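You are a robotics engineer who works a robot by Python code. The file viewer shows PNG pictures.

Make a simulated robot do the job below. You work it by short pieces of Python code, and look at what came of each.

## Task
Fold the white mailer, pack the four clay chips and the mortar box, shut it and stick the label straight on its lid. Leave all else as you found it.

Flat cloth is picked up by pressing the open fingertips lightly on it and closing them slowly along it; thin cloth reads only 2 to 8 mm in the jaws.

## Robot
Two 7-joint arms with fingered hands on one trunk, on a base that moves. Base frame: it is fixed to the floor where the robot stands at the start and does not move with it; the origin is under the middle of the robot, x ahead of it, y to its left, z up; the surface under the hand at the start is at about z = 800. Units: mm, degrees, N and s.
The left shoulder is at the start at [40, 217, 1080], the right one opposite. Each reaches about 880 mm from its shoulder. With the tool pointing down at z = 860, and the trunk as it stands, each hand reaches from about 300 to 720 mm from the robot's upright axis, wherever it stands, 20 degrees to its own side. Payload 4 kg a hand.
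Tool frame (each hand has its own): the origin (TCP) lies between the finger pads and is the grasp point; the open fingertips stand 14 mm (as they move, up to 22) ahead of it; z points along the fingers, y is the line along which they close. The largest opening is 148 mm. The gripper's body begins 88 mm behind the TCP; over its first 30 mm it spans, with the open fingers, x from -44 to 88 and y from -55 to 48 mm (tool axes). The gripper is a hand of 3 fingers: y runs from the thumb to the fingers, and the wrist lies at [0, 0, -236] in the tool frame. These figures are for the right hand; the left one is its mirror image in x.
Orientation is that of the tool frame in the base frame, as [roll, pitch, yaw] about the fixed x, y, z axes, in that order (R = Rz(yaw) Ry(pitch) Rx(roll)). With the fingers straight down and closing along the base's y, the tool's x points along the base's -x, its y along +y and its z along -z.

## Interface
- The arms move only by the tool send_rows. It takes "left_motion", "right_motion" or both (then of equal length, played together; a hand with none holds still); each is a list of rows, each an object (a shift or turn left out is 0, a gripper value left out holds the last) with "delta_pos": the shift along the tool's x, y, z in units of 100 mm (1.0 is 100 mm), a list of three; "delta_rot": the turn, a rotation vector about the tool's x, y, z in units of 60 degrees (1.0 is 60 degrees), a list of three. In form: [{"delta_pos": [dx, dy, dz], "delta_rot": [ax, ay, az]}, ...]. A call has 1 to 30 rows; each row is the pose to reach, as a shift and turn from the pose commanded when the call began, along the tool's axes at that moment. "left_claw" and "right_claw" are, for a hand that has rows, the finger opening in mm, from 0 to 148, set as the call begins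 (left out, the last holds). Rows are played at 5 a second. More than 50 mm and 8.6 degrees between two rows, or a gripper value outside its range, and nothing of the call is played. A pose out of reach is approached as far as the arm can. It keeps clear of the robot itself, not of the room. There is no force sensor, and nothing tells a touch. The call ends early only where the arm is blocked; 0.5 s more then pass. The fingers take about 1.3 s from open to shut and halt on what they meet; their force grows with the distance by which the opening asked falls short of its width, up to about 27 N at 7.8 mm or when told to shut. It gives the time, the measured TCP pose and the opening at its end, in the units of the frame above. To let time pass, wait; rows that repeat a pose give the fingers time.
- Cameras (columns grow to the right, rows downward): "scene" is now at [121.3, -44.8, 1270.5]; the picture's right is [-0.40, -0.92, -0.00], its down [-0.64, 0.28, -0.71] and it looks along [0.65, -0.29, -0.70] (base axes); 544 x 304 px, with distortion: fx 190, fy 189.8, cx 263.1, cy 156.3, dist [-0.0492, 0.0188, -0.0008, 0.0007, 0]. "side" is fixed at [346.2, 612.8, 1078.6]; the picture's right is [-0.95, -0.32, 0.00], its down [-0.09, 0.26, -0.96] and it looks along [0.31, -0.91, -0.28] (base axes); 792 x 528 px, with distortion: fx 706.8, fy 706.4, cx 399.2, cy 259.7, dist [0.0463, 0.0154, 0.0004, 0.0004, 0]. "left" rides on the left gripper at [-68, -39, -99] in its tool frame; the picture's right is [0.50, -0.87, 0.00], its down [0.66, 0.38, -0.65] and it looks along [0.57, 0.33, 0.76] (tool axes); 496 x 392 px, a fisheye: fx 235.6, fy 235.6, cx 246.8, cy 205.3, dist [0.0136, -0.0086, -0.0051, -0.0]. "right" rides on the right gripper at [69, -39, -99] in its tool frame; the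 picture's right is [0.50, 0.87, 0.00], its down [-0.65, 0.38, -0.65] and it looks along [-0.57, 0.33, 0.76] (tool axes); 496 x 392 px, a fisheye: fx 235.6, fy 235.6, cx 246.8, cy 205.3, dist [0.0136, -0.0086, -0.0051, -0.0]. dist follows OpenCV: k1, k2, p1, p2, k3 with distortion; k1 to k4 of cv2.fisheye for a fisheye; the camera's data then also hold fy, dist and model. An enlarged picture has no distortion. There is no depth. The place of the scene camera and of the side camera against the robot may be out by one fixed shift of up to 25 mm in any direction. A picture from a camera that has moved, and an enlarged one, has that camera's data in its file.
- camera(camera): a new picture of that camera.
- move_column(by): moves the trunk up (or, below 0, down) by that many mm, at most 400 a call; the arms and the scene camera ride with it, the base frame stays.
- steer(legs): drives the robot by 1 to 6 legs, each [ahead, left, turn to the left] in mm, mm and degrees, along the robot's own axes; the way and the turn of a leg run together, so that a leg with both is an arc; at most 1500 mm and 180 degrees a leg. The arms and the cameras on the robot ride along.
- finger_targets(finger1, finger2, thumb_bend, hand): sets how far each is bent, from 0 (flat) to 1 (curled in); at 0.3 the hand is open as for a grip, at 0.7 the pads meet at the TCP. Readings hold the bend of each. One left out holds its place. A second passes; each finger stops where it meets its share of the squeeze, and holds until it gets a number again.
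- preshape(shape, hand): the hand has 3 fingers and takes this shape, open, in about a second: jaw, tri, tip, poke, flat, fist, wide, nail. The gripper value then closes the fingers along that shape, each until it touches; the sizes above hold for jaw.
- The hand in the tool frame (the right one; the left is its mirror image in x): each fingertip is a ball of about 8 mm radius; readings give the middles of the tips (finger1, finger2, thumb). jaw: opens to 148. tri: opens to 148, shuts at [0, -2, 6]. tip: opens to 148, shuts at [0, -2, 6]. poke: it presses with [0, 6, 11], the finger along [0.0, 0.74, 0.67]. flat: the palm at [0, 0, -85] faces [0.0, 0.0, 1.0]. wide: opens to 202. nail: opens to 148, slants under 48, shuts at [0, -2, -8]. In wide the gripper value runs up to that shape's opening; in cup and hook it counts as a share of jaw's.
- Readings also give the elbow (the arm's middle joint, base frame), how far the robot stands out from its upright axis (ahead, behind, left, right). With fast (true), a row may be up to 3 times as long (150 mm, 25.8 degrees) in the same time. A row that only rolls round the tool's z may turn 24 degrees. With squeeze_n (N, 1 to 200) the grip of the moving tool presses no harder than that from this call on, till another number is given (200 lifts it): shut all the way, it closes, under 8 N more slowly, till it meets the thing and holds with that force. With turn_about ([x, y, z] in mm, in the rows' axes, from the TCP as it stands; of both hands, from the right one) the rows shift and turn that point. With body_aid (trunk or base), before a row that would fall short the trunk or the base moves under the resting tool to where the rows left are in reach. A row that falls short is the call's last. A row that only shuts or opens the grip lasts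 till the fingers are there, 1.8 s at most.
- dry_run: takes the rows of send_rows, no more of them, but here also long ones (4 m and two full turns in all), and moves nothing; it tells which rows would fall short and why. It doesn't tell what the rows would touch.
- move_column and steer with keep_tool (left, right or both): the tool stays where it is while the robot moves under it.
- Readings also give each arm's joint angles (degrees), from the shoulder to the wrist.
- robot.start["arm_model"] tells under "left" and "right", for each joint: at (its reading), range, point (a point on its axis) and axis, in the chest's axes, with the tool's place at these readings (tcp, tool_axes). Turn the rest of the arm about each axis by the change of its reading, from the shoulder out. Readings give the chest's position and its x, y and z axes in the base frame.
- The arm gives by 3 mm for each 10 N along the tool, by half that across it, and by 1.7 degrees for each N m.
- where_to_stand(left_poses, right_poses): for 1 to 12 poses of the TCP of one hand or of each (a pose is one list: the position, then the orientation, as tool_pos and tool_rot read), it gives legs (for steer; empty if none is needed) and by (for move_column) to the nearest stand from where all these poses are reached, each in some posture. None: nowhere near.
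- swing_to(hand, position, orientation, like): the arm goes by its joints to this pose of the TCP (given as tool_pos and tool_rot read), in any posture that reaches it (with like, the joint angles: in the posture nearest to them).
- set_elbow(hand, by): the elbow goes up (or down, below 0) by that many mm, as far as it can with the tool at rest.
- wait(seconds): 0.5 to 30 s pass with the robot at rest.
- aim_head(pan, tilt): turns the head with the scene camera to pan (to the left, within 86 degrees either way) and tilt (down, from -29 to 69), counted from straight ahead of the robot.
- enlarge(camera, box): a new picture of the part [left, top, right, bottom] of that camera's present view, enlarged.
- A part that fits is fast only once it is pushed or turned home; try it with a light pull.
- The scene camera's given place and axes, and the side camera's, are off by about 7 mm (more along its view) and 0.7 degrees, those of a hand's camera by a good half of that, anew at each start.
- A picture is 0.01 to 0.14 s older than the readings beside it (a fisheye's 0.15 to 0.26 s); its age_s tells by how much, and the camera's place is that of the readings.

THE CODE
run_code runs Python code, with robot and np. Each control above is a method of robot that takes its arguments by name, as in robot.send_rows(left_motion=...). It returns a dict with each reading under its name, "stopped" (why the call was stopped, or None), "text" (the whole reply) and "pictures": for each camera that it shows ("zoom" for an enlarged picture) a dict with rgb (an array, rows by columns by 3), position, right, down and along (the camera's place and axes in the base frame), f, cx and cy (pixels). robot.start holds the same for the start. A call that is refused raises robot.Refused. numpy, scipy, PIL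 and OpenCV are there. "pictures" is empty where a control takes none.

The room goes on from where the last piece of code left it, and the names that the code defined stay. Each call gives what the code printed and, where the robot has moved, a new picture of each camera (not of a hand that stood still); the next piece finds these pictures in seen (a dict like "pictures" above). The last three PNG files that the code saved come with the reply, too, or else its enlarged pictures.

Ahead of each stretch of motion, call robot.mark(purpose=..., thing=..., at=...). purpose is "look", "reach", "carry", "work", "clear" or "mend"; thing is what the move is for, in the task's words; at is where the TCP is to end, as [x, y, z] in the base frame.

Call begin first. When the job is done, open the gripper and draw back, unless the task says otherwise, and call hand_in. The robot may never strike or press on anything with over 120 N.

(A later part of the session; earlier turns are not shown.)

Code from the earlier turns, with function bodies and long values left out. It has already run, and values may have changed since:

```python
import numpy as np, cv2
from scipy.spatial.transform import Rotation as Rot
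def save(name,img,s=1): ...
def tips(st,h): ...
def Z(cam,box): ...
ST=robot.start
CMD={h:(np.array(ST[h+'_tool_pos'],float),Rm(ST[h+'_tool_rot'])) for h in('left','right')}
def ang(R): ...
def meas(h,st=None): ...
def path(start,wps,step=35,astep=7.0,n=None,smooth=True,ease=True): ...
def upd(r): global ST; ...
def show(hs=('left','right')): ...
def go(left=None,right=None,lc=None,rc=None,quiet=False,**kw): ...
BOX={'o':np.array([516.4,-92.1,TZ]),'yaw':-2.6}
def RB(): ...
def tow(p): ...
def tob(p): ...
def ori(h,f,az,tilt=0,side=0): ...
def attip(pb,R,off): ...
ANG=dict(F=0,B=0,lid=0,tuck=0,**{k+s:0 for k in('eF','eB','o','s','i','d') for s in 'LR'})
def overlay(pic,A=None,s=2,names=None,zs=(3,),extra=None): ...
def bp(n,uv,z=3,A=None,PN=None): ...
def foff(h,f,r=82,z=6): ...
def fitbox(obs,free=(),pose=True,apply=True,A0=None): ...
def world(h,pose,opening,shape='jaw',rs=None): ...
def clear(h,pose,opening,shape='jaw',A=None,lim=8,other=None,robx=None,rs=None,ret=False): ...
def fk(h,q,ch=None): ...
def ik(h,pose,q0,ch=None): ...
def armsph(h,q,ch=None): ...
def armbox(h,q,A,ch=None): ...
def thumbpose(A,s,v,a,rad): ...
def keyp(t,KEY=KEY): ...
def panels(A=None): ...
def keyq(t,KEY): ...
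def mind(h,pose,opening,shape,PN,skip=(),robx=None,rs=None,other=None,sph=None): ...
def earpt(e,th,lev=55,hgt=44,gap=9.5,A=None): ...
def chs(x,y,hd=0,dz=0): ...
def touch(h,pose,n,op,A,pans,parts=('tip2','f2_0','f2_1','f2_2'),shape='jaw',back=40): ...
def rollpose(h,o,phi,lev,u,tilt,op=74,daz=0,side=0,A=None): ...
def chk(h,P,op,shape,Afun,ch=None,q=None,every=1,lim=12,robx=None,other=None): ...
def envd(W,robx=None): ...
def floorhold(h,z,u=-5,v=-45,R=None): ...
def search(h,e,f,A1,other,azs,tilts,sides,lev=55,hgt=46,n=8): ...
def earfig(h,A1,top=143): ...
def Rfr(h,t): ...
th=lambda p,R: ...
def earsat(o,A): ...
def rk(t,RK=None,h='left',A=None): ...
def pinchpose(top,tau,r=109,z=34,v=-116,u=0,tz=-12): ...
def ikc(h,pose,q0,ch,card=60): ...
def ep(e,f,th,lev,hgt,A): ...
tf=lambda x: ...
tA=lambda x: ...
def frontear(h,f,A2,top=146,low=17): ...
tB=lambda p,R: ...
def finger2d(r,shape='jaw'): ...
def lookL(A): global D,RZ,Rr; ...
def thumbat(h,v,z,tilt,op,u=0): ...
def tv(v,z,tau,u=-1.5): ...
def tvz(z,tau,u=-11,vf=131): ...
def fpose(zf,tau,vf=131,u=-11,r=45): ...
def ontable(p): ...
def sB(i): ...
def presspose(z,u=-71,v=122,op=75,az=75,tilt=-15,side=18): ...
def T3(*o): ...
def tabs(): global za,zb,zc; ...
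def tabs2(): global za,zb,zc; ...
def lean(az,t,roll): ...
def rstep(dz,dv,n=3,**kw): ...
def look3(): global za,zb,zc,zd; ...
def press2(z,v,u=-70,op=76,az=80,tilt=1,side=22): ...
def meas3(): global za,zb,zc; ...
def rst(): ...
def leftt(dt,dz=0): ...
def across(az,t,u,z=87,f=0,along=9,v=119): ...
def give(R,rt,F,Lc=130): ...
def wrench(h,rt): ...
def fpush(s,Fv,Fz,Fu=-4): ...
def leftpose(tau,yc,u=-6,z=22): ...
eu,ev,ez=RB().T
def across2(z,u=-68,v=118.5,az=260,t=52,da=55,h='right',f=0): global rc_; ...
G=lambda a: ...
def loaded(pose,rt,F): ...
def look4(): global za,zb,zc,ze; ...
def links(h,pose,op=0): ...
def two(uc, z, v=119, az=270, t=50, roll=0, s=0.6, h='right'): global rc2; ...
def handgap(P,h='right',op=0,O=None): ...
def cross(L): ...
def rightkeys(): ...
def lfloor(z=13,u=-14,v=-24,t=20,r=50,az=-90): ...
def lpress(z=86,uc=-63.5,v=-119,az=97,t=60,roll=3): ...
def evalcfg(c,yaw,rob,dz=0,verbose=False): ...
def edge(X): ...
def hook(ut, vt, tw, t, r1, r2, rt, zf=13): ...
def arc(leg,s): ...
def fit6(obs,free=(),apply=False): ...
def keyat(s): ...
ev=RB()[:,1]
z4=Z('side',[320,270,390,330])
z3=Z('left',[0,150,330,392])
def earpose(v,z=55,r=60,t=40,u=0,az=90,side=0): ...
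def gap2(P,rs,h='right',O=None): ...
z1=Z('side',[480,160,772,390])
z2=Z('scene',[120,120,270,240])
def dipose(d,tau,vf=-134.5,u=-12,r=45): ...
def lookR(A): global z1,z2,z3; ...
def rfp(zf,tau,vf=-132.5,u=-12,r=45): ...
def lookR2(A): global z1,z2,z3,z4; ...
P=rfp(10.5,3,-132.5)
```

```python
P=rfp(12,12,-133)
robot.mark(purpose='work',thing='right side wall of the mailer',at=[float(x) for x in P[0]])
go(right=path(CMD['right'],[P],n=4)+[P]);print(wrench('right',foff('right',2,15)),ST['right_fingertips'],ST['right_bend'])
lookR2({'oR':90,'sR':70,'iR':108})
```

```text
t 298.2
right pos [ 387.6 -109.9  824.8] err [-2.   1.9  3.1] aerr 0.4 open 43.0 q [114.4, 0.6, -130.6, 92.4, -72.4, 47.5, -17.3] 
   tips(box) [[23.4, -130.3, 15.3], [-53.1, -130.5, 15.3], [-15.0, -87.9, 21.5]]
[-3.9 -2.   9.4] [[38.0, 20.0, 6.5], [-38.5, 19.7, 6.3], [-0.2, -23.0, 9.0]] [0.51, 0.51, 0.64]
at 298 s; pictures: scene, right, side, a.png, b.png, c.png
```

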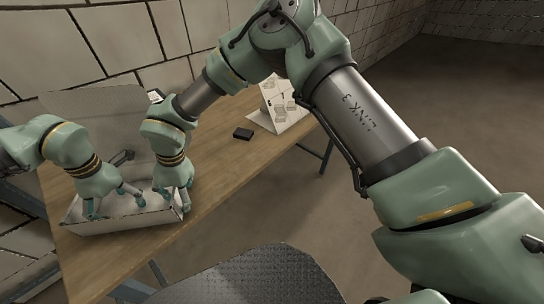

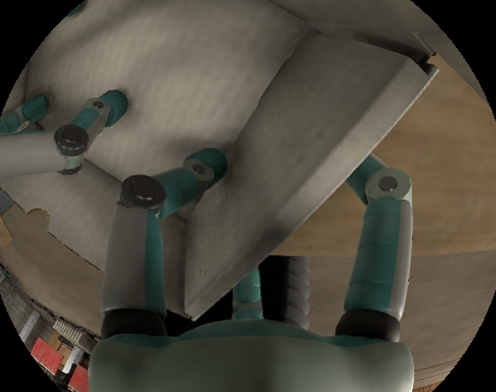

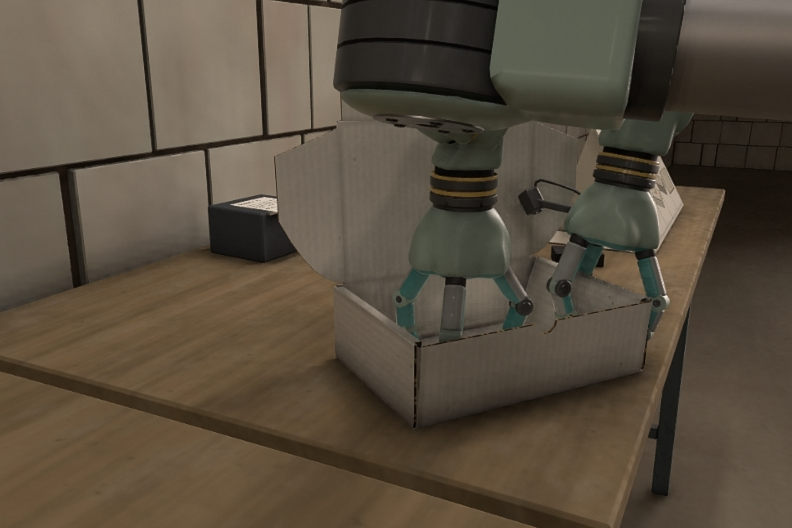

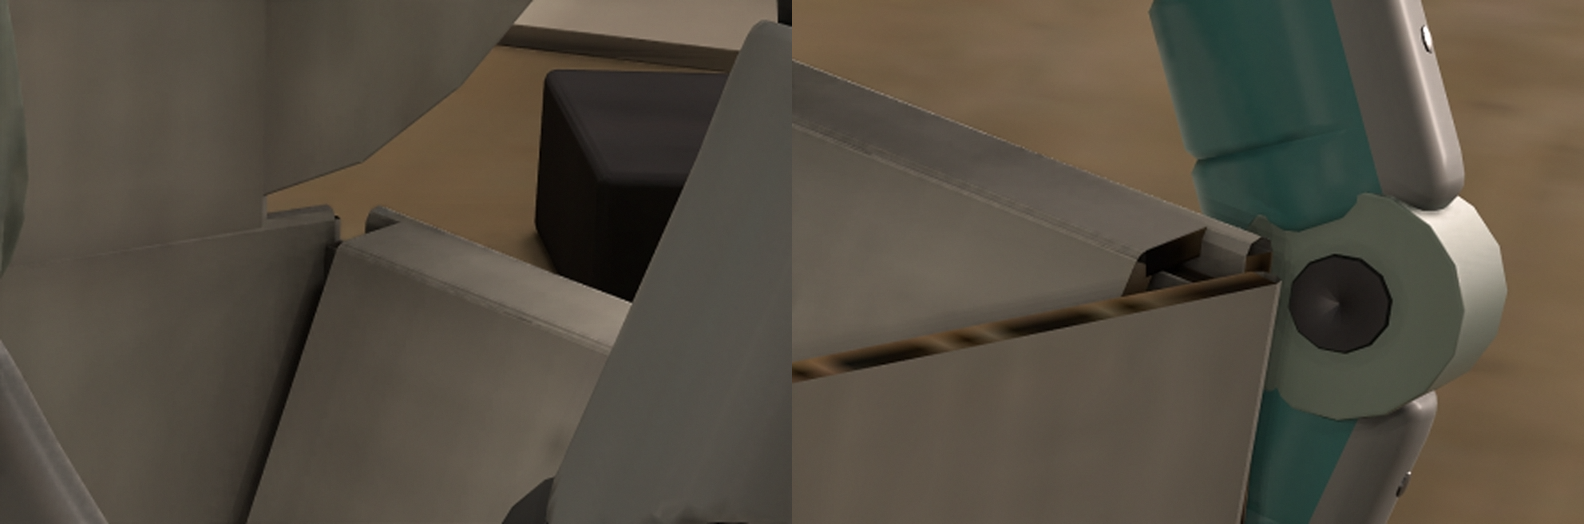

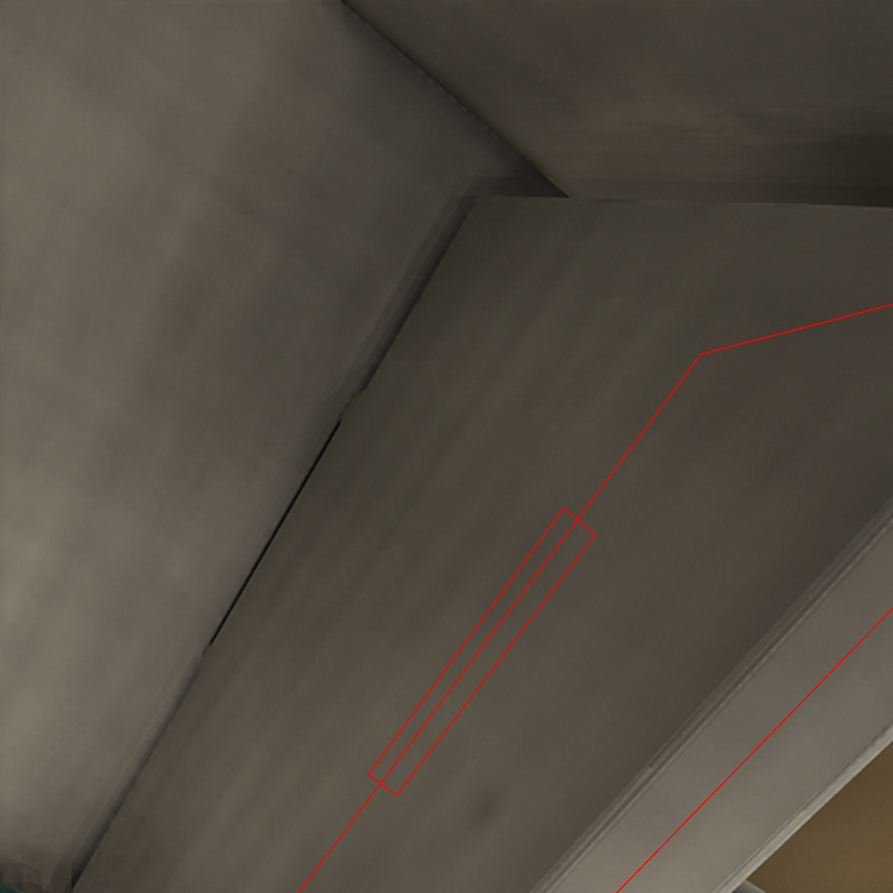

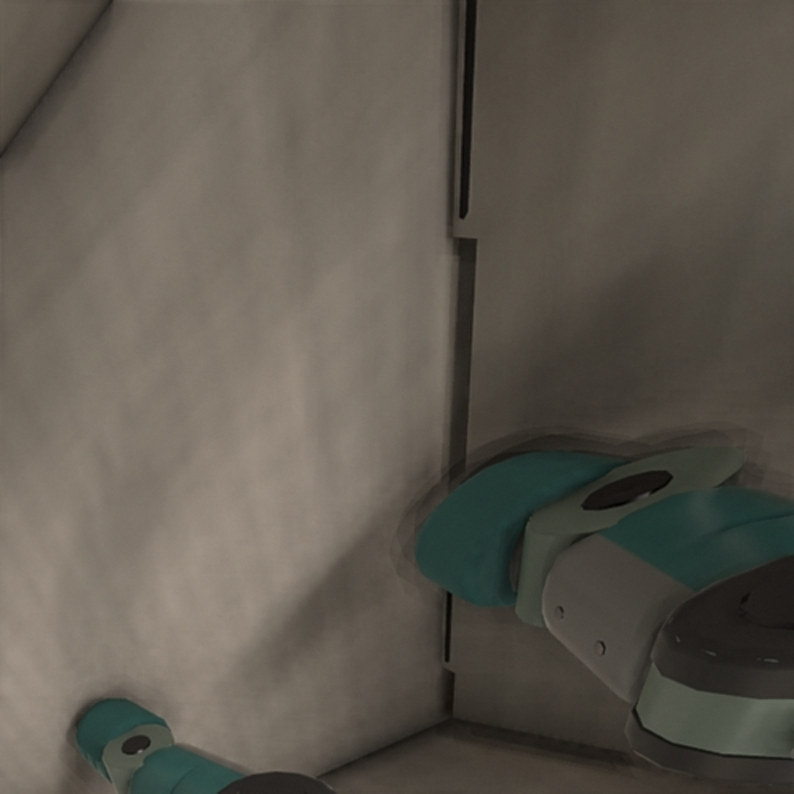

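```python
def loaded2(pose,loads):
    p,R=pose;z=R[:,2];F=sum(f for _,f in loads);M=sum(np.cross(R@(np.array(rt,float)+[0,0,130]),f) for rt,f in loads)
    th=M/1000*np.radians(1.7);c=p+R@np.array([0,0,-130.]);c=c-(0.3*(F@z)*z+0.15*(F-(F@z)*z));Rc=Rot.from_rotvec(-th).as_matrix()@R
    return (c+Rc@np.array([0,0,130.]),Rc)
ANG.update(oR=90,sR=90,iR=70,F=88,B=89)
Rb=ori('left',2,-90,12);fm=np.array([0,25,6.]);th_=foff('left',2,50)
def brace(v,dz=0): 
    zf=13+(Rb@(fm-th_))[2];return attip([-9,v,zf+dz],Rb,fm)
for P in(brace(100,4),brace(108)): print(links('left',P,84)[:,3].round().tolist(),clear('left',P,84,lim=6),ik('left',P,ST['left_joint angles'])[0].round())
Rnow=(CMD['right'][0].copy(),CMD['right'][1].copy());rth=np.array([0,-23,9.])
def spread(F,trav):
    L=loaded2(brace(108+F*0.1),[(fm,-F*ev),(th_,16*ez)])
    Rr=loaded2((Rnow[0]-ev*(trav+max(0,F-14)/3.8),Rnow[1]),[(rth,F*ev)]);return L,Rr
for F,tr in((35,6),(48,18)):
    L,Rr=spread(F,tr);print(tob(L[0]).round(),tob(Rr[0]).round(),ang(Rr[1].T@Rnow[1]))
print(tob(CMD['left'][0]).round(),tob(Rnow[0]).round())
```

```text
[[34.0, 100.0, 33.0], [-52.0, 100.0, 33.0], [-9.0, 27.0, 17.0]] base:tip2=5.9 lid:cam=-4.6 [ 101.   35. -111.   94. -122.  101.  -76.]
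[[34.0, 108.0, 29.0], [-52.0, 108.0, 29.0], [-9.0, 35.0, 13.0]] table:tip2=5 base:tip2=1.9 lid:cam=-4.7 eFL:f1_2=4.3 eFL:f1_1=5 eBL:f0_2=4.9 eBL:f0_1=5.6 sL:f0_1=2.5 sL:f1_1=2.5 iL:f0_2=0.1 iL:f1_2=0.1 [ 101.   35. -111.   93. -122.  100.  -77.]
[ -9. 110.  29.] [ -12. -147.   21.] 7.805242582984834
[ -9. 119.  31.] [ -12. -171.   21.] 10.704332685236343
[-9. 45. 10.] [ -12. -112.   23.]
at 298 s; pictures: none, as the robot has not moved
```

```python
Rb=ori('left',2,-90,12,-2.0)
if tob(attip([0,0,0],Rb,[0,0,0])[0]-Rb[:,2]*100)[0]>0: Rb=ori('left',2,-90,12,2.0)
print(clear('left',brace(108),84,lim=3))
up=(CMD['left'][0]+[0,0,13]+8*ev,CMD['left'][1])
L1=path(CMD['left'],[up,brace(98,5),brace(107,0)],step=14,astep=5)
L,Rr=spread(35,6)
L2=path(L1[-1],[L],n=6);R2=path(Rnow,[Rr],n=6)
robot.mark(purpose='work',thing='right side wall of the mailer',at=[float(x) for x in Rr[0]])
go(left=L1+L2,right=[Rnow]*len(L1)+R2)
print(wrench('right',rth),wrench('left',fm),ST['right_fingertips'],ST['right_bend'])
def lookR3():
    global z1,z2,z3,z4
    z1=Z('side',[610,270,680,330]);z4=Z('side',[505,235,575,295]);save('a.png',np.hstack([z4['rgb'],z1['rgb']]))
    z2=Z('right',[200,0,400,200]);save('b.png',z2,1.8)
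lookR3()
```

```text
base:tip2=1.9 lid:cam=-0.9 sL:f1_1=2.7 sL:f0_1=2.7 iL:f1_2=0.1 iL:f0_2=0.1
t 301.1
left pos [535.4  39.9 831.8] err [-9.3 -6.9  4. ] aerr 1.7 open 77.6 q [103.1, 35.0, -114.6, 96.9, -126.9, 101.7, -73.8] 
   tips(box) [[31.7, 116.1, 33.6], [-54.3, 115.2, 31.2], [-10.7, 53.9, 11.9]]
right pos [ 371.3 -130.1  828.3] err [5.6 6.6 8. ] aerr 1.8 open 59.6 q [115.7, 0.7, -130.8, 92.7, -73.9, 54.6, -19.9] 
   tips(box) [[24.3, -155.3, 21.7], [-51.2, -154.0, 19.9], [-13.5, -90.3, 22.5]]
[-0.9  8.5 23. ] [ -3.  -26.   19.7] [[36.7, 18.1, 5.8], [-38.8, 16.4, 7.3], [-0.7, -46.9, 11.5]] [0.52, 0.52, 0.58]
at 302 s; pictures: scene, right, left, side, a.png, b.png
```

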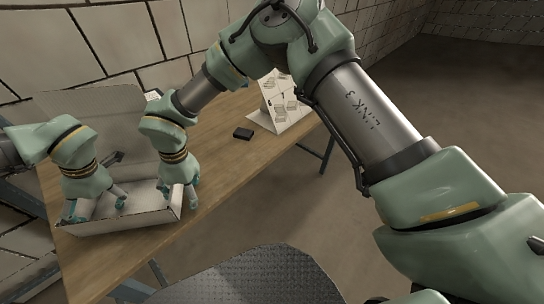

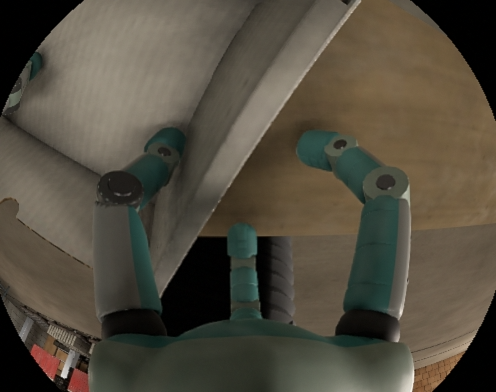

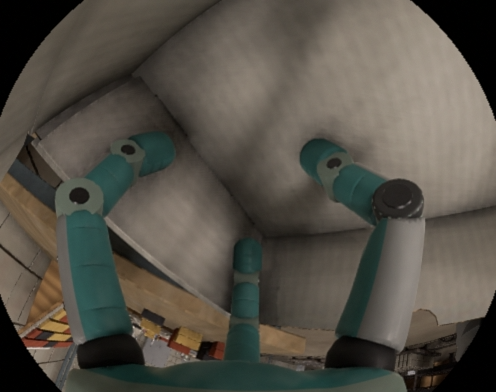

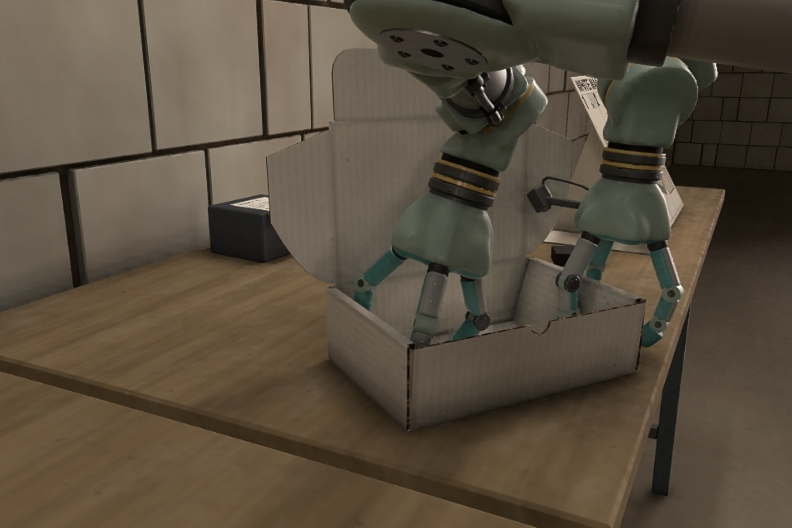

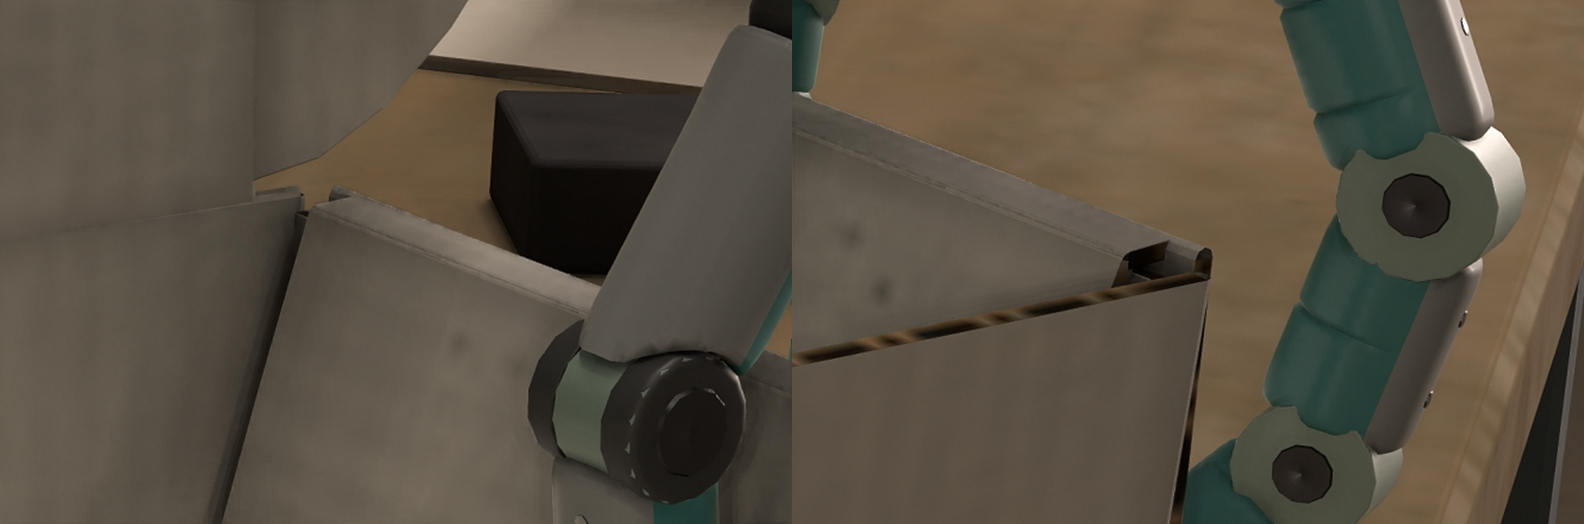

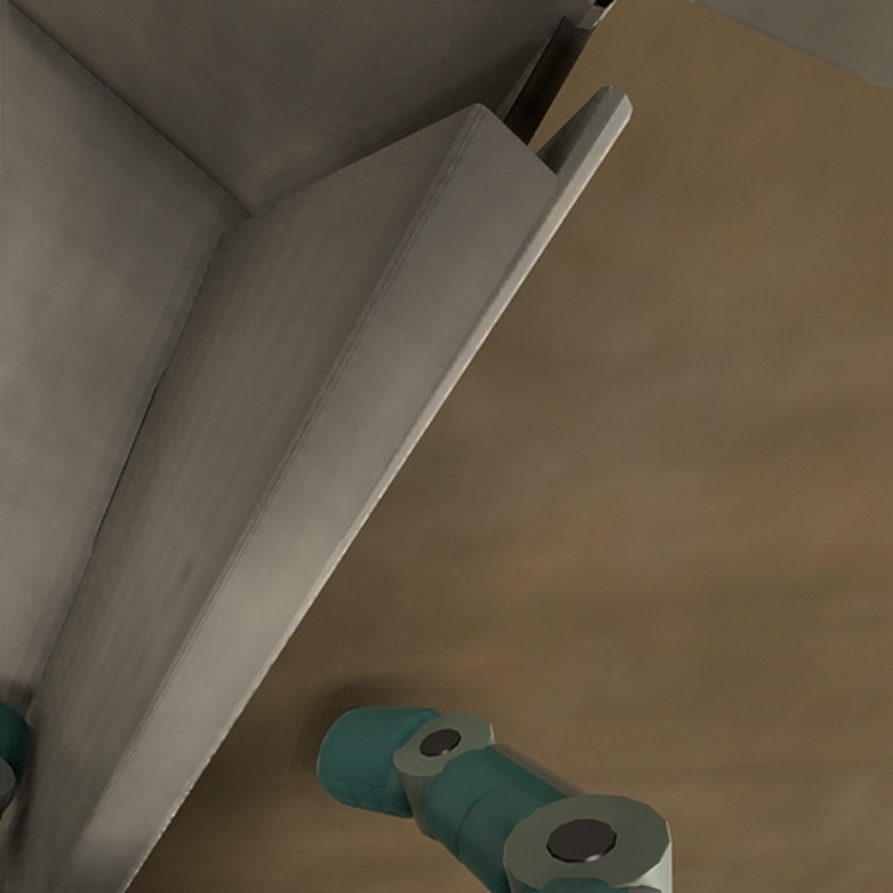

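```python
for h in('left','right'):
    p,R=meas(h);pc,Rc=CMD[h]
    print(h,'dp box',(RB().T@(p-pc)).round(1),'dp tool',(Rc.T@(p-pc)).round(1),'rot box',np.degrees(RB().T@Rot.from_matrix(R@Rc.T).as_rotvec()).round(2),ST[h+'_fingertips'],ST[h+'_bend'])
    q=np.array(ST[h+'_joint angles']);pf,Rf,_=fk(h,q);print('   fk-meas',(RB().T@(pf-p)).round(1),np.degrees(RB().T@Rot.from_matrix(Rf@R.T).as_rotvec()).round(2))
print(ST['text'])
z1=Z('side',[500,230,690,390]);save('a.png',z1,1.5)
z2=Z('right',[140,0,400,300]);save('b.png',z2,2)
z3=Z('scene',[150,170,210,230]);save('c.png',z3,1.6)
```

```text
left dp box [ -2.  -11.4   4. ] dp tool [ 1.9 -9.3 -7.7] rot box [-1.7  0.3 -0.4] [[-42.9, 17.2, 6.0], [43.1, 15.8, 5.5], [-0.4, -48.5, 5.6]] [0.5, 0.5, 0.48]
   fk-meas [-3.1 -0.1  2.8] [-0.  -0.2  0. ]
right dp box [-0.5  8.6  8. ] dp tool [-0.5 -9.2 -7.3] rot box [ 1.7 -0.4  0.4] [[36.7, 18.1, 5.8], [-38.8, 16.4, 7.3], [-0.7, -46.9, 11.5]] [0.52, 0.52, 0.58]
   fk-meas [-5.   0.3  2.3] [-0.  -0.2  0.1]
t: 301.1
left_tool_pos: [535.4, 39.9, 831.8]
left_tool_rot: [161.5, 1.6, 135.9]
left_opening: 77.6
left_shape: jaw
left_bend: [0.5, 0.5, 0.48]
left_fingertips: [[-42.9, 17.2, 6.0], [43.1, 15.8, 5.5], [-0.4, -48.5, 5.6]]
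left_joint angles: [103.1, 35.0, -114.6, 96.9, -126.9, 101.7, -73.8]
left_elbow: [442.3, 254.3, 1141.2]
right_tool_pos: [371.3, -130.1, 828.3]
right_tool_rot: [-174.1, -0.4, -43.3]
right_opening: 59.6
right_shape: fingers
right_bend: [0.52, 0.52, 0.58]
right_fingertips: [[36.7, 18.1, 5.8], [-38.8, 16.4, 7.3], [-0.7, -46.9, 11.5]]
right_joint angles: [115.7, 0.7, -130.8, 92.7, -73.9, 54.6, -19.9]
right_elbow: [158.6, -277.4, 1221.5]
left joints allow a turn about the tool's z of: [110.0, -270.0]
right joints allow a turn about the tool's z of: [200.0, -150.0]
trunk travel left (down, up): [-251.0, 255.0]
robot x, y, heading: [-64.5, 84.4, -30.6]
stands out: [614.0, 276.0, 481.0, 285.0]
chest position: [-63.5, 83.5, 1079.0]
chest axes: [[0.8621, -0.5068, -0.0033], [0.5068, 0.8621, 0.0], [0.0028, -0.0017, 1.0]]
head pan, tilt: [-23.7, 44.4]
at 302 s; pictures: a.png, b.png, c.png
```

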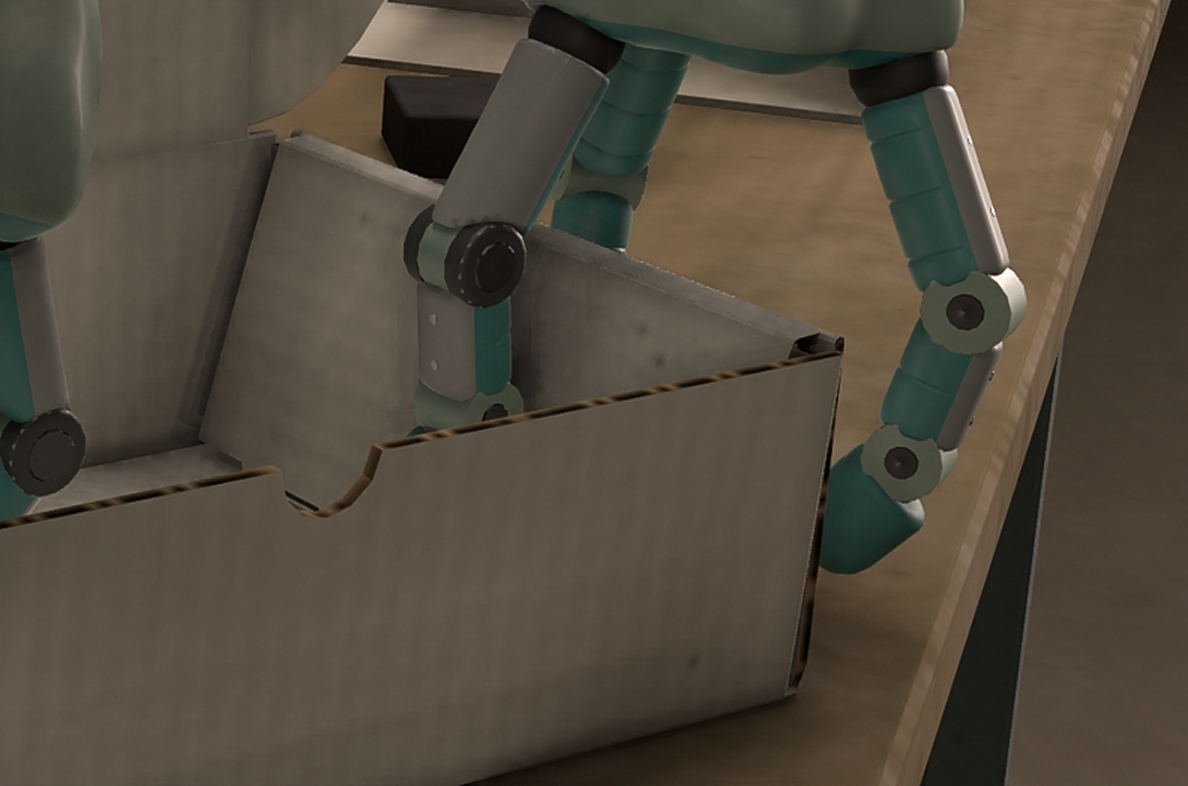

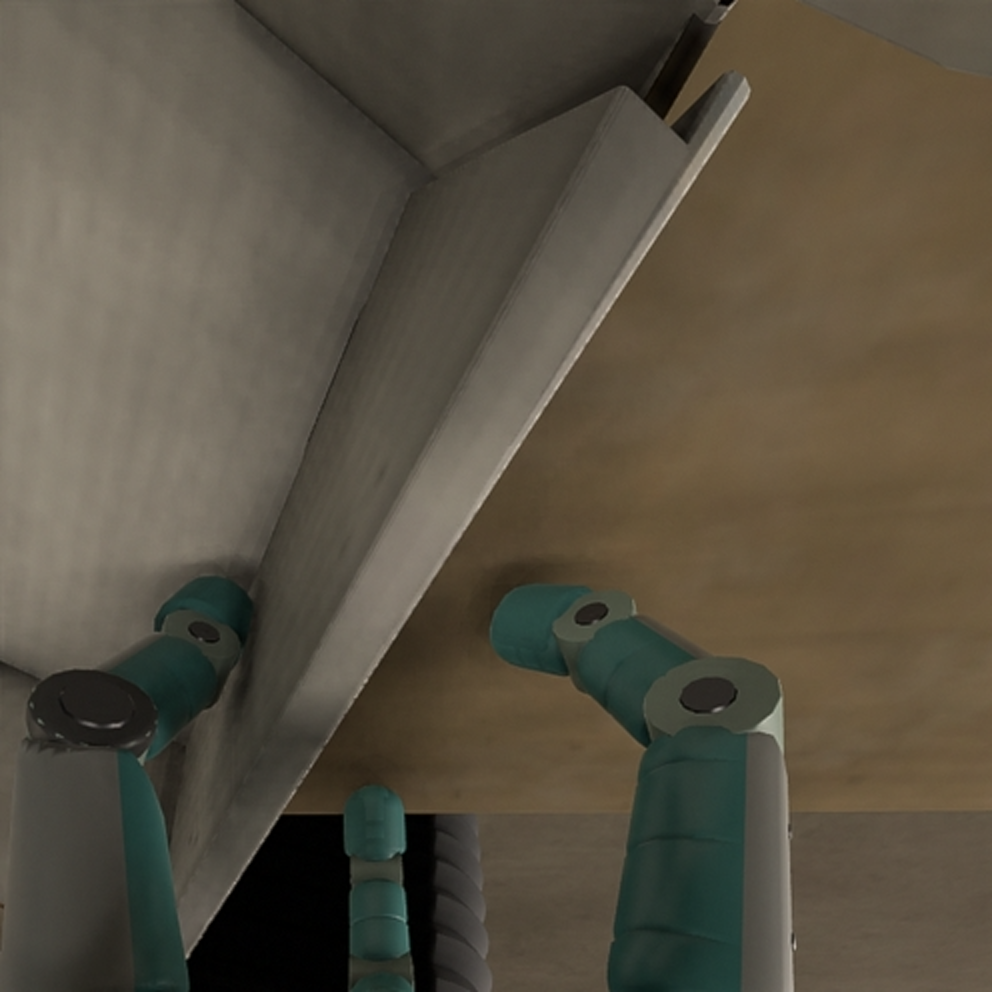

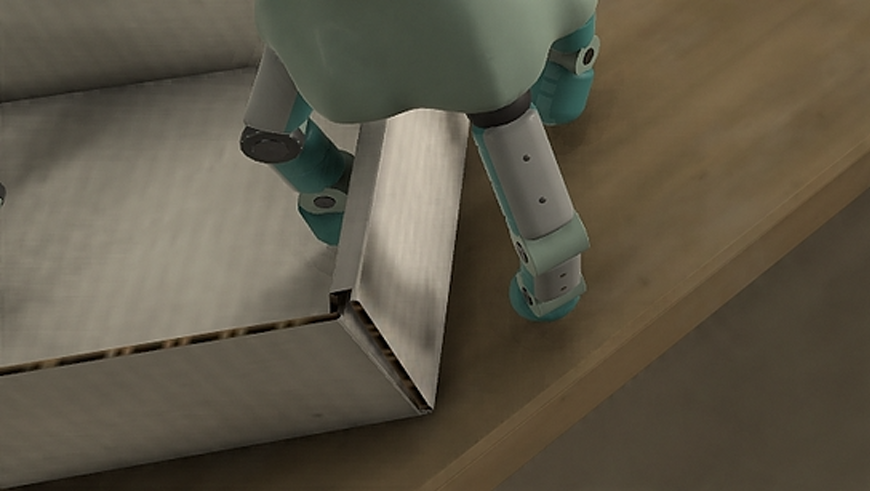

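```python
BOX['o']=BOX['o']+7*ev;ANG.update(sR=85,iR=80,oR=88)
obs=[(z1,1.5,(200,441),'iR',(75.5,-274.3),0),(z1,1.5,(281,143),'iR',(78.5,-203.5),0),(z1,1.5,(297,131),'oR',(82,-197.8),1.5),(z1,1.5,(796,341),'iR',(-78.5,-203.5),0),(z1,1.5,(841,339),'oR',(-82,-197.8),1.5),(z1,1.5,(272,132),'B',(152,-122),1.5),(z1,1.5,(839,354),'F',(-153.3,-122),0),(z1,1.5,(795,693),'oR',(-82,-124.6),0),
(z2,2,(412,192),'iR',(75.5,-274.3),0),(z2,2,(623,87),'iR',(78.5,-203.5),0),(z2,2,(740,76),'oR',(82,-197.8),1.5),(z2,2,(720,6),'B',(152,-122),1.5)]
A=fitbox(obs,free=('oR','sR','iR','F','B'));print('dip',A['oR']+A['sR']+A['iR']-180,bp('iR',(0,-277.3),1.5),bp('iR',(0,-203.5),1.5))
print(tob(tips(ST,'right')).round(1),tob(tips(ST,'left')).round(1))
z4=Z('right',[190,60,260,150]);save('a.png',overlay(z4,ANG,s=2,names=['slotR0','iR','base']))
z5=Z('side',[520,315,570,355]);save('b.png',z5,1.3)
```

```text
fit [482.4 -33.4] yaw -44.32 {'oR': np.float64(88.9), 'sR': np.float64(99.7), 'iR': np.float64(64.2), 'F': np.float64(87.9), 'B': np.float64(87.2)} res mm [1.9 2.4 2.9 1.9 0.9 4.5 0.5 1.8 2.1 2.7 0.4 0.5]
dip 72.74895437908117 [  0.  -98.    2.4] [   0.  -120.    73.2]
[[  25.2 -163.6   21.7]
 [ -50.3 -163.1   19.9]
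 [ -13.4  -99.    22.5]] [[ 29.6 107.8  33.6]
 [-56.4 106.   31.2]
 [-12.1  45.2  11.9]]
at 302 s; pictures: a.png, b.png
```

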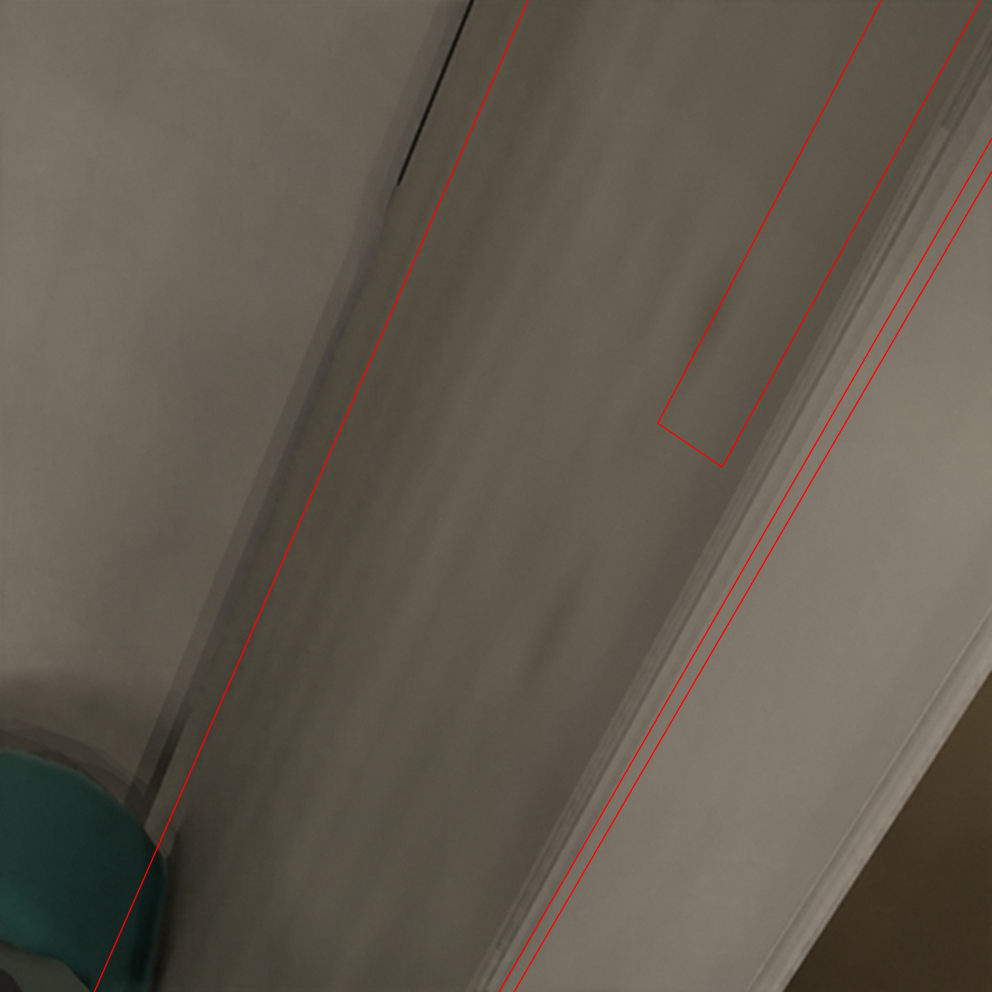

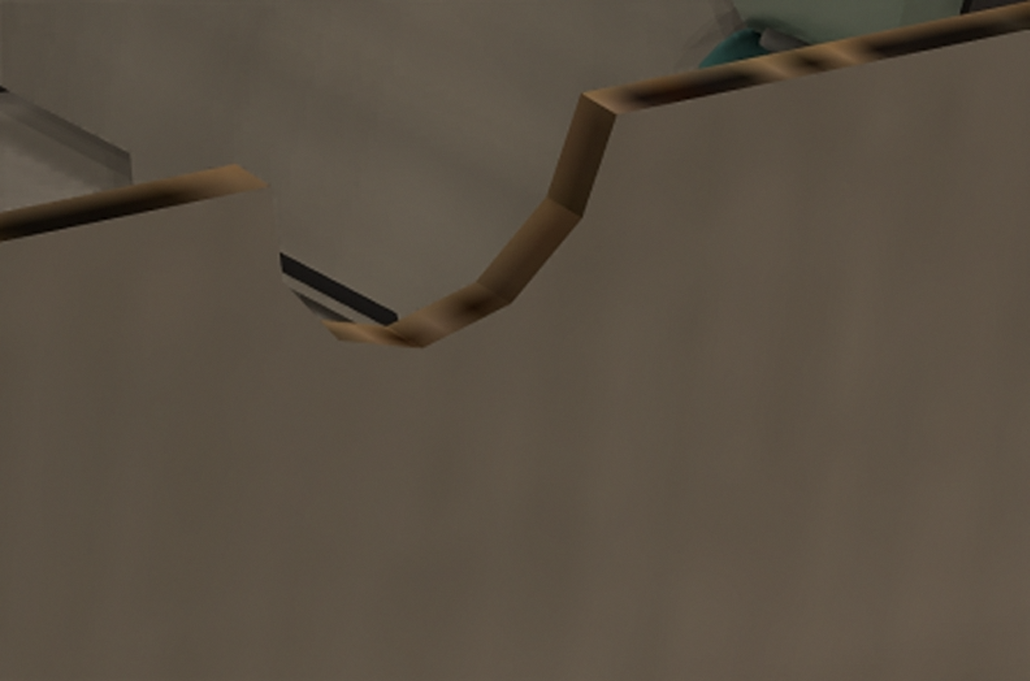

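```python
ev=RB()[:,1];eu=RB()[:,0];ANG.update(sR=95,iR=69)
Rh2=ori('left',2,-30,0)
def hold2(z,v=-6): return (tow([-10,v,z+6]),Rh2)
Ppin=rfp(12,12,-133);Plow=rfp(8.5,5,-133)
for nm_,P,rs in(('pin',Ppin,[42,42,23]),('low',Plow,[42,42,30])):
    O=world('right',P,0,rs=rs);print(nm_,gap2(hold2(13),[38]*3,'left',O),gap2(hold2(13,0),[38]*3,'left',O))
print(clear('left',hold2(13),60,lim=8))
L0=brace(107,0)
L1=path(CMD['left'],[L0],n=4);R1=path(CMD['right'],[Ppin],n=4)
L2=path(L0,[brace(92,8),(tow([-10,30,34]),ori('left',2,-55,3)),hold2(18),hold2(8)],step=22,astep=7)
O=world('right',Plow,0,rs=[42,42,30]);q=np.array(ST['left_joint angles'],float)
for P in L2:
    q,e=ik('left',P,q);print(tob(P[0]).round(),clear('left',P,60,lim=4),gap2(P,[38]*3,'left',O)[0],q.round(),armbox('left',q,ANG))
Wl,rl=armsph('left',q);Wr,rr=armsph('right',np.array(ST['right_joint angles']));print((np.linalg.norm(Wl[:,None]-Wr,axis=2)-rl[:,None]-rr).min())
```

```text
pin (23.2, 'palm', 'f2_0') (28.1, 'palm', 'f2_0')
low (15.4, 'wrist', 'wrist') (21.4, 'wrist', 'wrist')
table:tip0=5 table:tip1=5 base:tip0=1.9 base:tip1=1.9 lid:cam=1.6
[-9. 70. 36.] lid:cam=2.5 40.5 [ 101.   36. -110.   95. -123.   99.  -75.] (51, 'tuck')
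[-9. 62. 37.] lid:cam=-0.2 33.6 [ 101.   35. -110.   95. -122.  100.  -72.] (49, 'tuck')
[-9. 55. 37.] lid:cam=-4.7 29.4 [ 100.   35. -108.   94. -121.  101.  -68.] (46, 'tuck')
[-9. 49. 37.] lid:cam=-9 28.1 [  99.   35. -107.   93. -120.  102.  -63.] (43, 'tuck')
[-10.  43.  36.] lid:cam=-12.3 29.8 [  98.   35. -105.   92. -120.  102.  -58.] (41, 'tuck')
[-10.  37.  35.] lid:cam=-13.9 33.2 [  97.   35. -103.   92. -119.  102.  -51.] (39, 'tuck')
[-10.  28.  34.] lid:cam=-13.3 35.3 [  95.   35. -101.   91. -118.  103.  -44.] (38, 'tuck')
[-10.  16.  32.] lid:cam=-10.4 32.0 [  94.   35.  -99.   92. -119.  103.  -35.] (40, 'tuck')
[-10.   4.  30.] lid:cam=-6.6 22.7 [  93.   34.  -98.   93. -120.  103.  -27.] (42, 'tuck')
[-10.  -3.  28.] lid:cam=-2.7 17.0 [  92.   34.  -96.   94. -121.  103.  -21.] (43, 'tuck')
[-10.  -6.  25.] lid:cam=1.1 15.5 [  91.   34.  -96.   94. -122.  103.  -16.] (45, 'tuck')
[-10.  -6.  14.] table:tip0=-0 table:tip1=-0 base:tip0=-3 base:tip1=-3 lid:cam=1.4 15.1 [  90.   34.  -96.   94. -122.  102.  -15.] (44, 'tuck')
55.88174193649917
at 302 s; pictures: none, as the robot has not moved
```

```python
Rh2=ori('left',2,-98,0)
O=world('right',Plow,0,rs=[42,42,30]);O2=world('right',Ppin,0,rs=[42,42,23])
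for v in(4,10,16): print(v,gap2(hold2(13,v),[30]*3,'left',O),gap2(hold2(13,v),[30]*3,'left',O2),clear('left',hold2(13,v),44,lim=8))
```

```text
4 (-9.8, 'f2_1', 'f2_1') (1.8, 'f2_1', 'f2_1') table:tip0=5 table:tip1=5 base:tip0=1.9 base:tip1=1.9 lid:cam=7.6
10 (-5.2, 'f2_1', 'f2_1') (7.4, 'f2_1', 'f2_1') table:tip0=5 table:tip1=5 base:tip0=1.9 base:tip1=1.9 lid:cam=7.6
16 (0.3, 'f2_1', 'f2_1') (13.2, 'f2_1', 'f2_1') table:tip0=5 table:tip1=5 base:tip0=1.9 base:tip1=1.9 lid:cam=7.6
at 302 s; pictures: none, as the robot has not moved
```

```python
for tw in(-45,-35,-25):
  for u in(-10,-18):
    Rh2=ori('left',2,-90+tw,0)
    for v in(-6,2):
        P=(tow([u,v,19]),Rh2);print(tw,u,v,gap2(P,[30]*3,'left',O),clear('left',P,44,lim=4))
```

```text
-45 -10 -6 (-18.6, 'cam', 'palm') base:tip0=1.9 base:tip1=1.9
-45 -10 2 (-13.6, 'cam', 'palm') base:tip0=1.9 base:tip1=1.9
-45 -18 -6 (-21.6, 'cam', 'palm') base:tip0=1.9 base:tip1=1.9
-45 -18 2 (-15.0, 'cam', 'palm') base:tip0=1.9 base:tip1=1.9
-35 -10 -6 (-6.8, 'cam', 'cam') base:tip0=1.9 base:tip1=1.9
-35 -10 2 (-4.4, 'cam', 'cam') base:tip0=1.9 base:tip1=1.9
-35 -18 -6 (-12.2, 'cam', 'palm') base:tip0=1.9 base:tip1=1.9
-35 -18 2 (-6.8, 'cam', 'palm') base:tip0=1.9 base:tip1=1.9
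-25 -10 -6 (-10.2, 'cam', 'cam') base:tip0=1.9 base:tip1=1.9
-25 -10 2 (-7.3, 'cam', 'cam') base:tip0=1.9 base:tip1=1.9
-25 -18 -6 (-8.1, 'cam', 'cam') base:tip0=1.9 base:tip1=1.9
-25 -18 2 (-1.9, 'cam', 'cam') base:tip0=1.9 base:tip1=1.9
at 302 s; pictures: none, as the robot has not moved
```

```python
Rh2=ori('left',2,-30,0)
L2=path(L0,[(tow([-14,72,48]),ori('left',2,-86,8)),(tow([-23,40,58]),ori('left',2,-60,2)),(tow([-17,8,46]),ori('left',2,-38,0)),hold2(18),hold2(8)],step=22,astep=7)
for P in L2: print(tob(P[0]).round(),clear('left',P,44,lim=4),gap2(P,[30]*3,'left',O)[0])
robot.mark(purpose='mend',thing='right side wall of the mailer',at=[float(x) for x in Ppin[0]])
go(left=L1,right=R1);print(ST['right_fingertips'],ST['right_bend'])
upd(robot.finger_targets(thumb_bend=0.6,hand='right'));show(['right']);print(ST['right_fingertips'],ST['right_bend'])
lookR3()
```

```text
[-12.  76.  42.] lid:cam=2 53.1
[-15.  71.  49.] lid:cam=1.1 51.1
[-17.  64.  52.] lid:cam=0.4 48.1
[-20.  57.  55.] lid:cam=0 45.8
[-22.  49.  57.] lid:cam=0.2 43.5
[-23.  40.  58.] lid:cam=1.2 40.6
[-23.  30.  56.] lid:cam=2.2 36.3
[-21.  19.  52.] lid:cam=2.9 32.5
[-18.  10.  47.] lid:cam=3.7 30.9
[-13.   0.  38.] lid:cam=2.3 23.8
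[-10.  -6.  26.] lid:cam=1.5 15.9
[-10.  -6.  14.] table:tip0=0 table:tip1=0 base:tip0=-3 base:tip1=-3 lid:cam=1.4 15.1
t 304.4
left pos [532.1  32.1 828.9] err [-0.8  1.2  0.4] aerr 0.2 open 83.2 q [101.1, 37.5, -110.9, 96.3, -123.2, 98.8, -75.0] 
   tips(box) [[32.4, 107.7, 30.7], [-53.2, 106.4, 27.7], [-8.5, 33.4, 13.9]]
right pos [ 395.6 -103.   825.1] err [0.2 2.3 3.4] aerr 0.2 open 40.1 q [113.2, 0.6, -128.4, 91.0, -74.5, 49.8, -16.4] 
   tips(box) [[23.3, -126.9, 16.3], [-52.6, -125.7, 17.2], [-13.9, -86.0, 21.2]]
[[36.7, 18.1, 5.8], [-39.2, 16.7, 5.5], [-0.4, -22.9, 9.7]] [0.52, 0.52, 0.65]
right pos [ 395.3 -103.2  825.1] err [-0.1  2.1  3.4] aerr 0.1 open 52.5 q [113.2, 0.6, -128.4, 91.1, -74.5, 49.7, -16.4] 
   tips(box) [[23.2, -127.3, 16.4], [-52.7, -126.0, 17.0], [-13.1, -70.6, 25.8]]
[[36.7, 18.1, 5.8], [-39.2, 16.7, 5.5], [0.4, -39.3, 8.5]] [0.52, 0.52, 0.57]
at 306 s; pictures: scene, right, left, side, a.png, b.png
```

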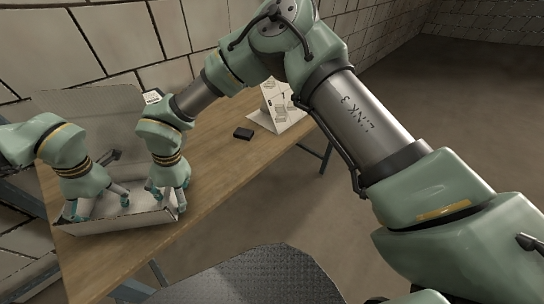

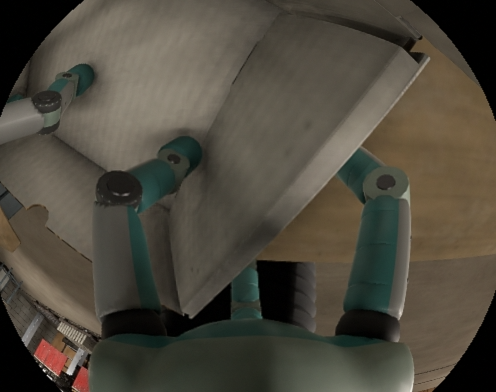

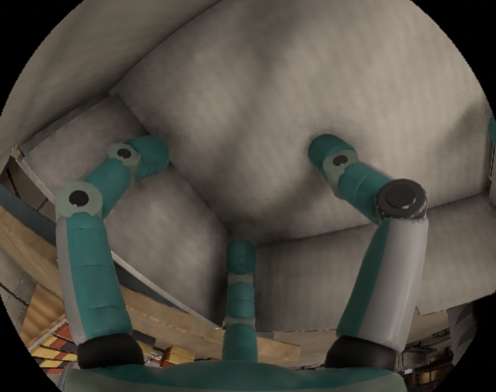

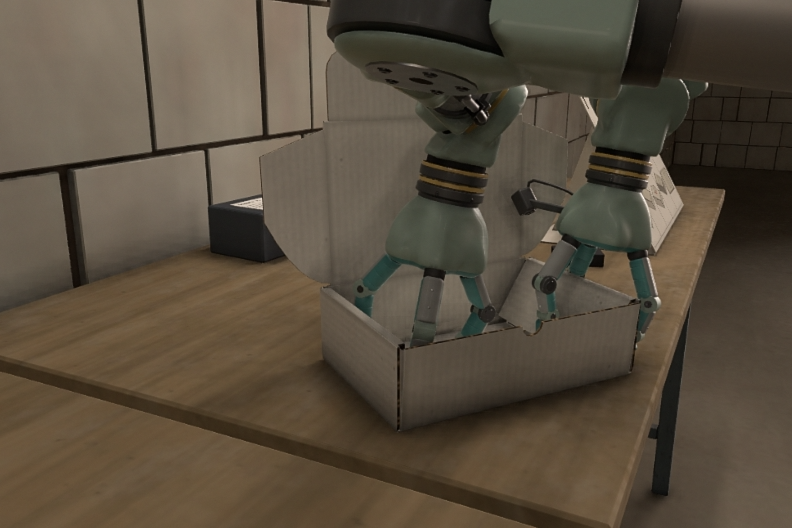

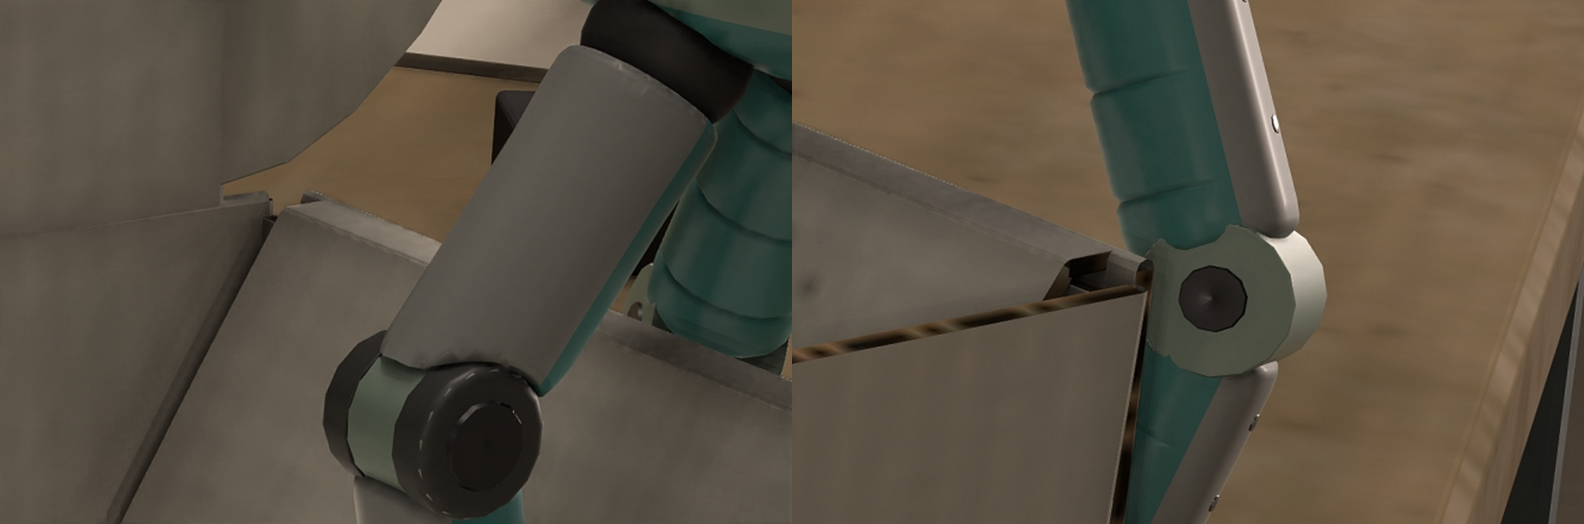

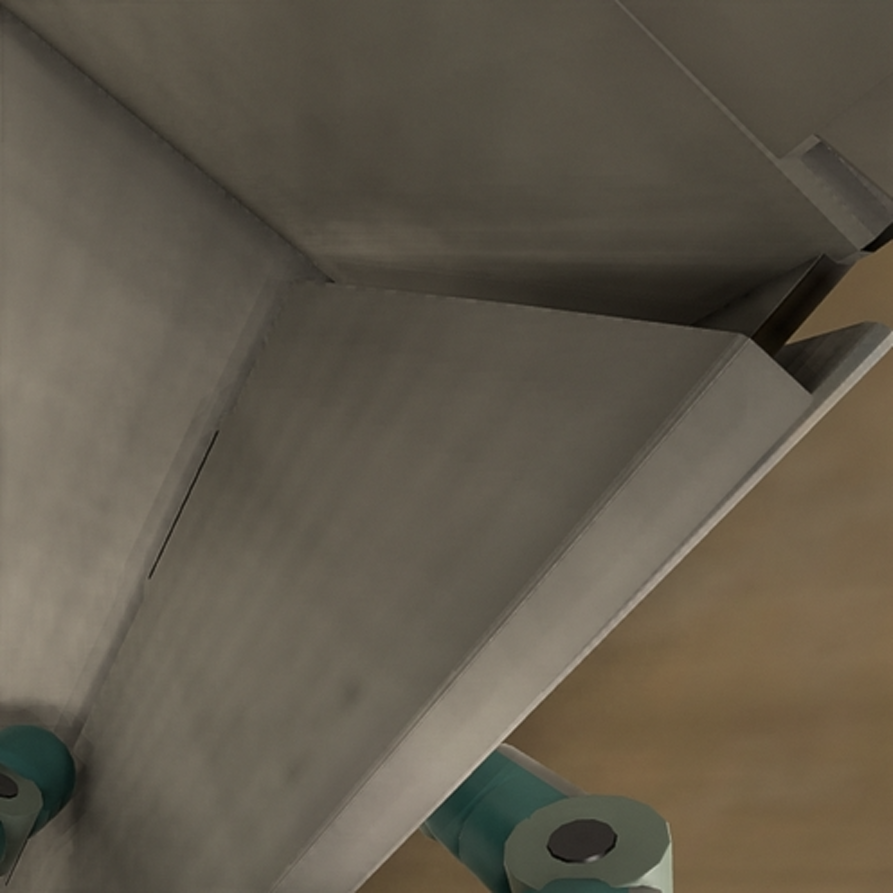

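```python
z1=Z('side',[310,230,690,440]);save('a.png',z1,1.6)
z2=Z('left',[0,40,250,300]);save('b.png',z2,2)
```

```text
at 306 s; pictures: a.png, b.png
```

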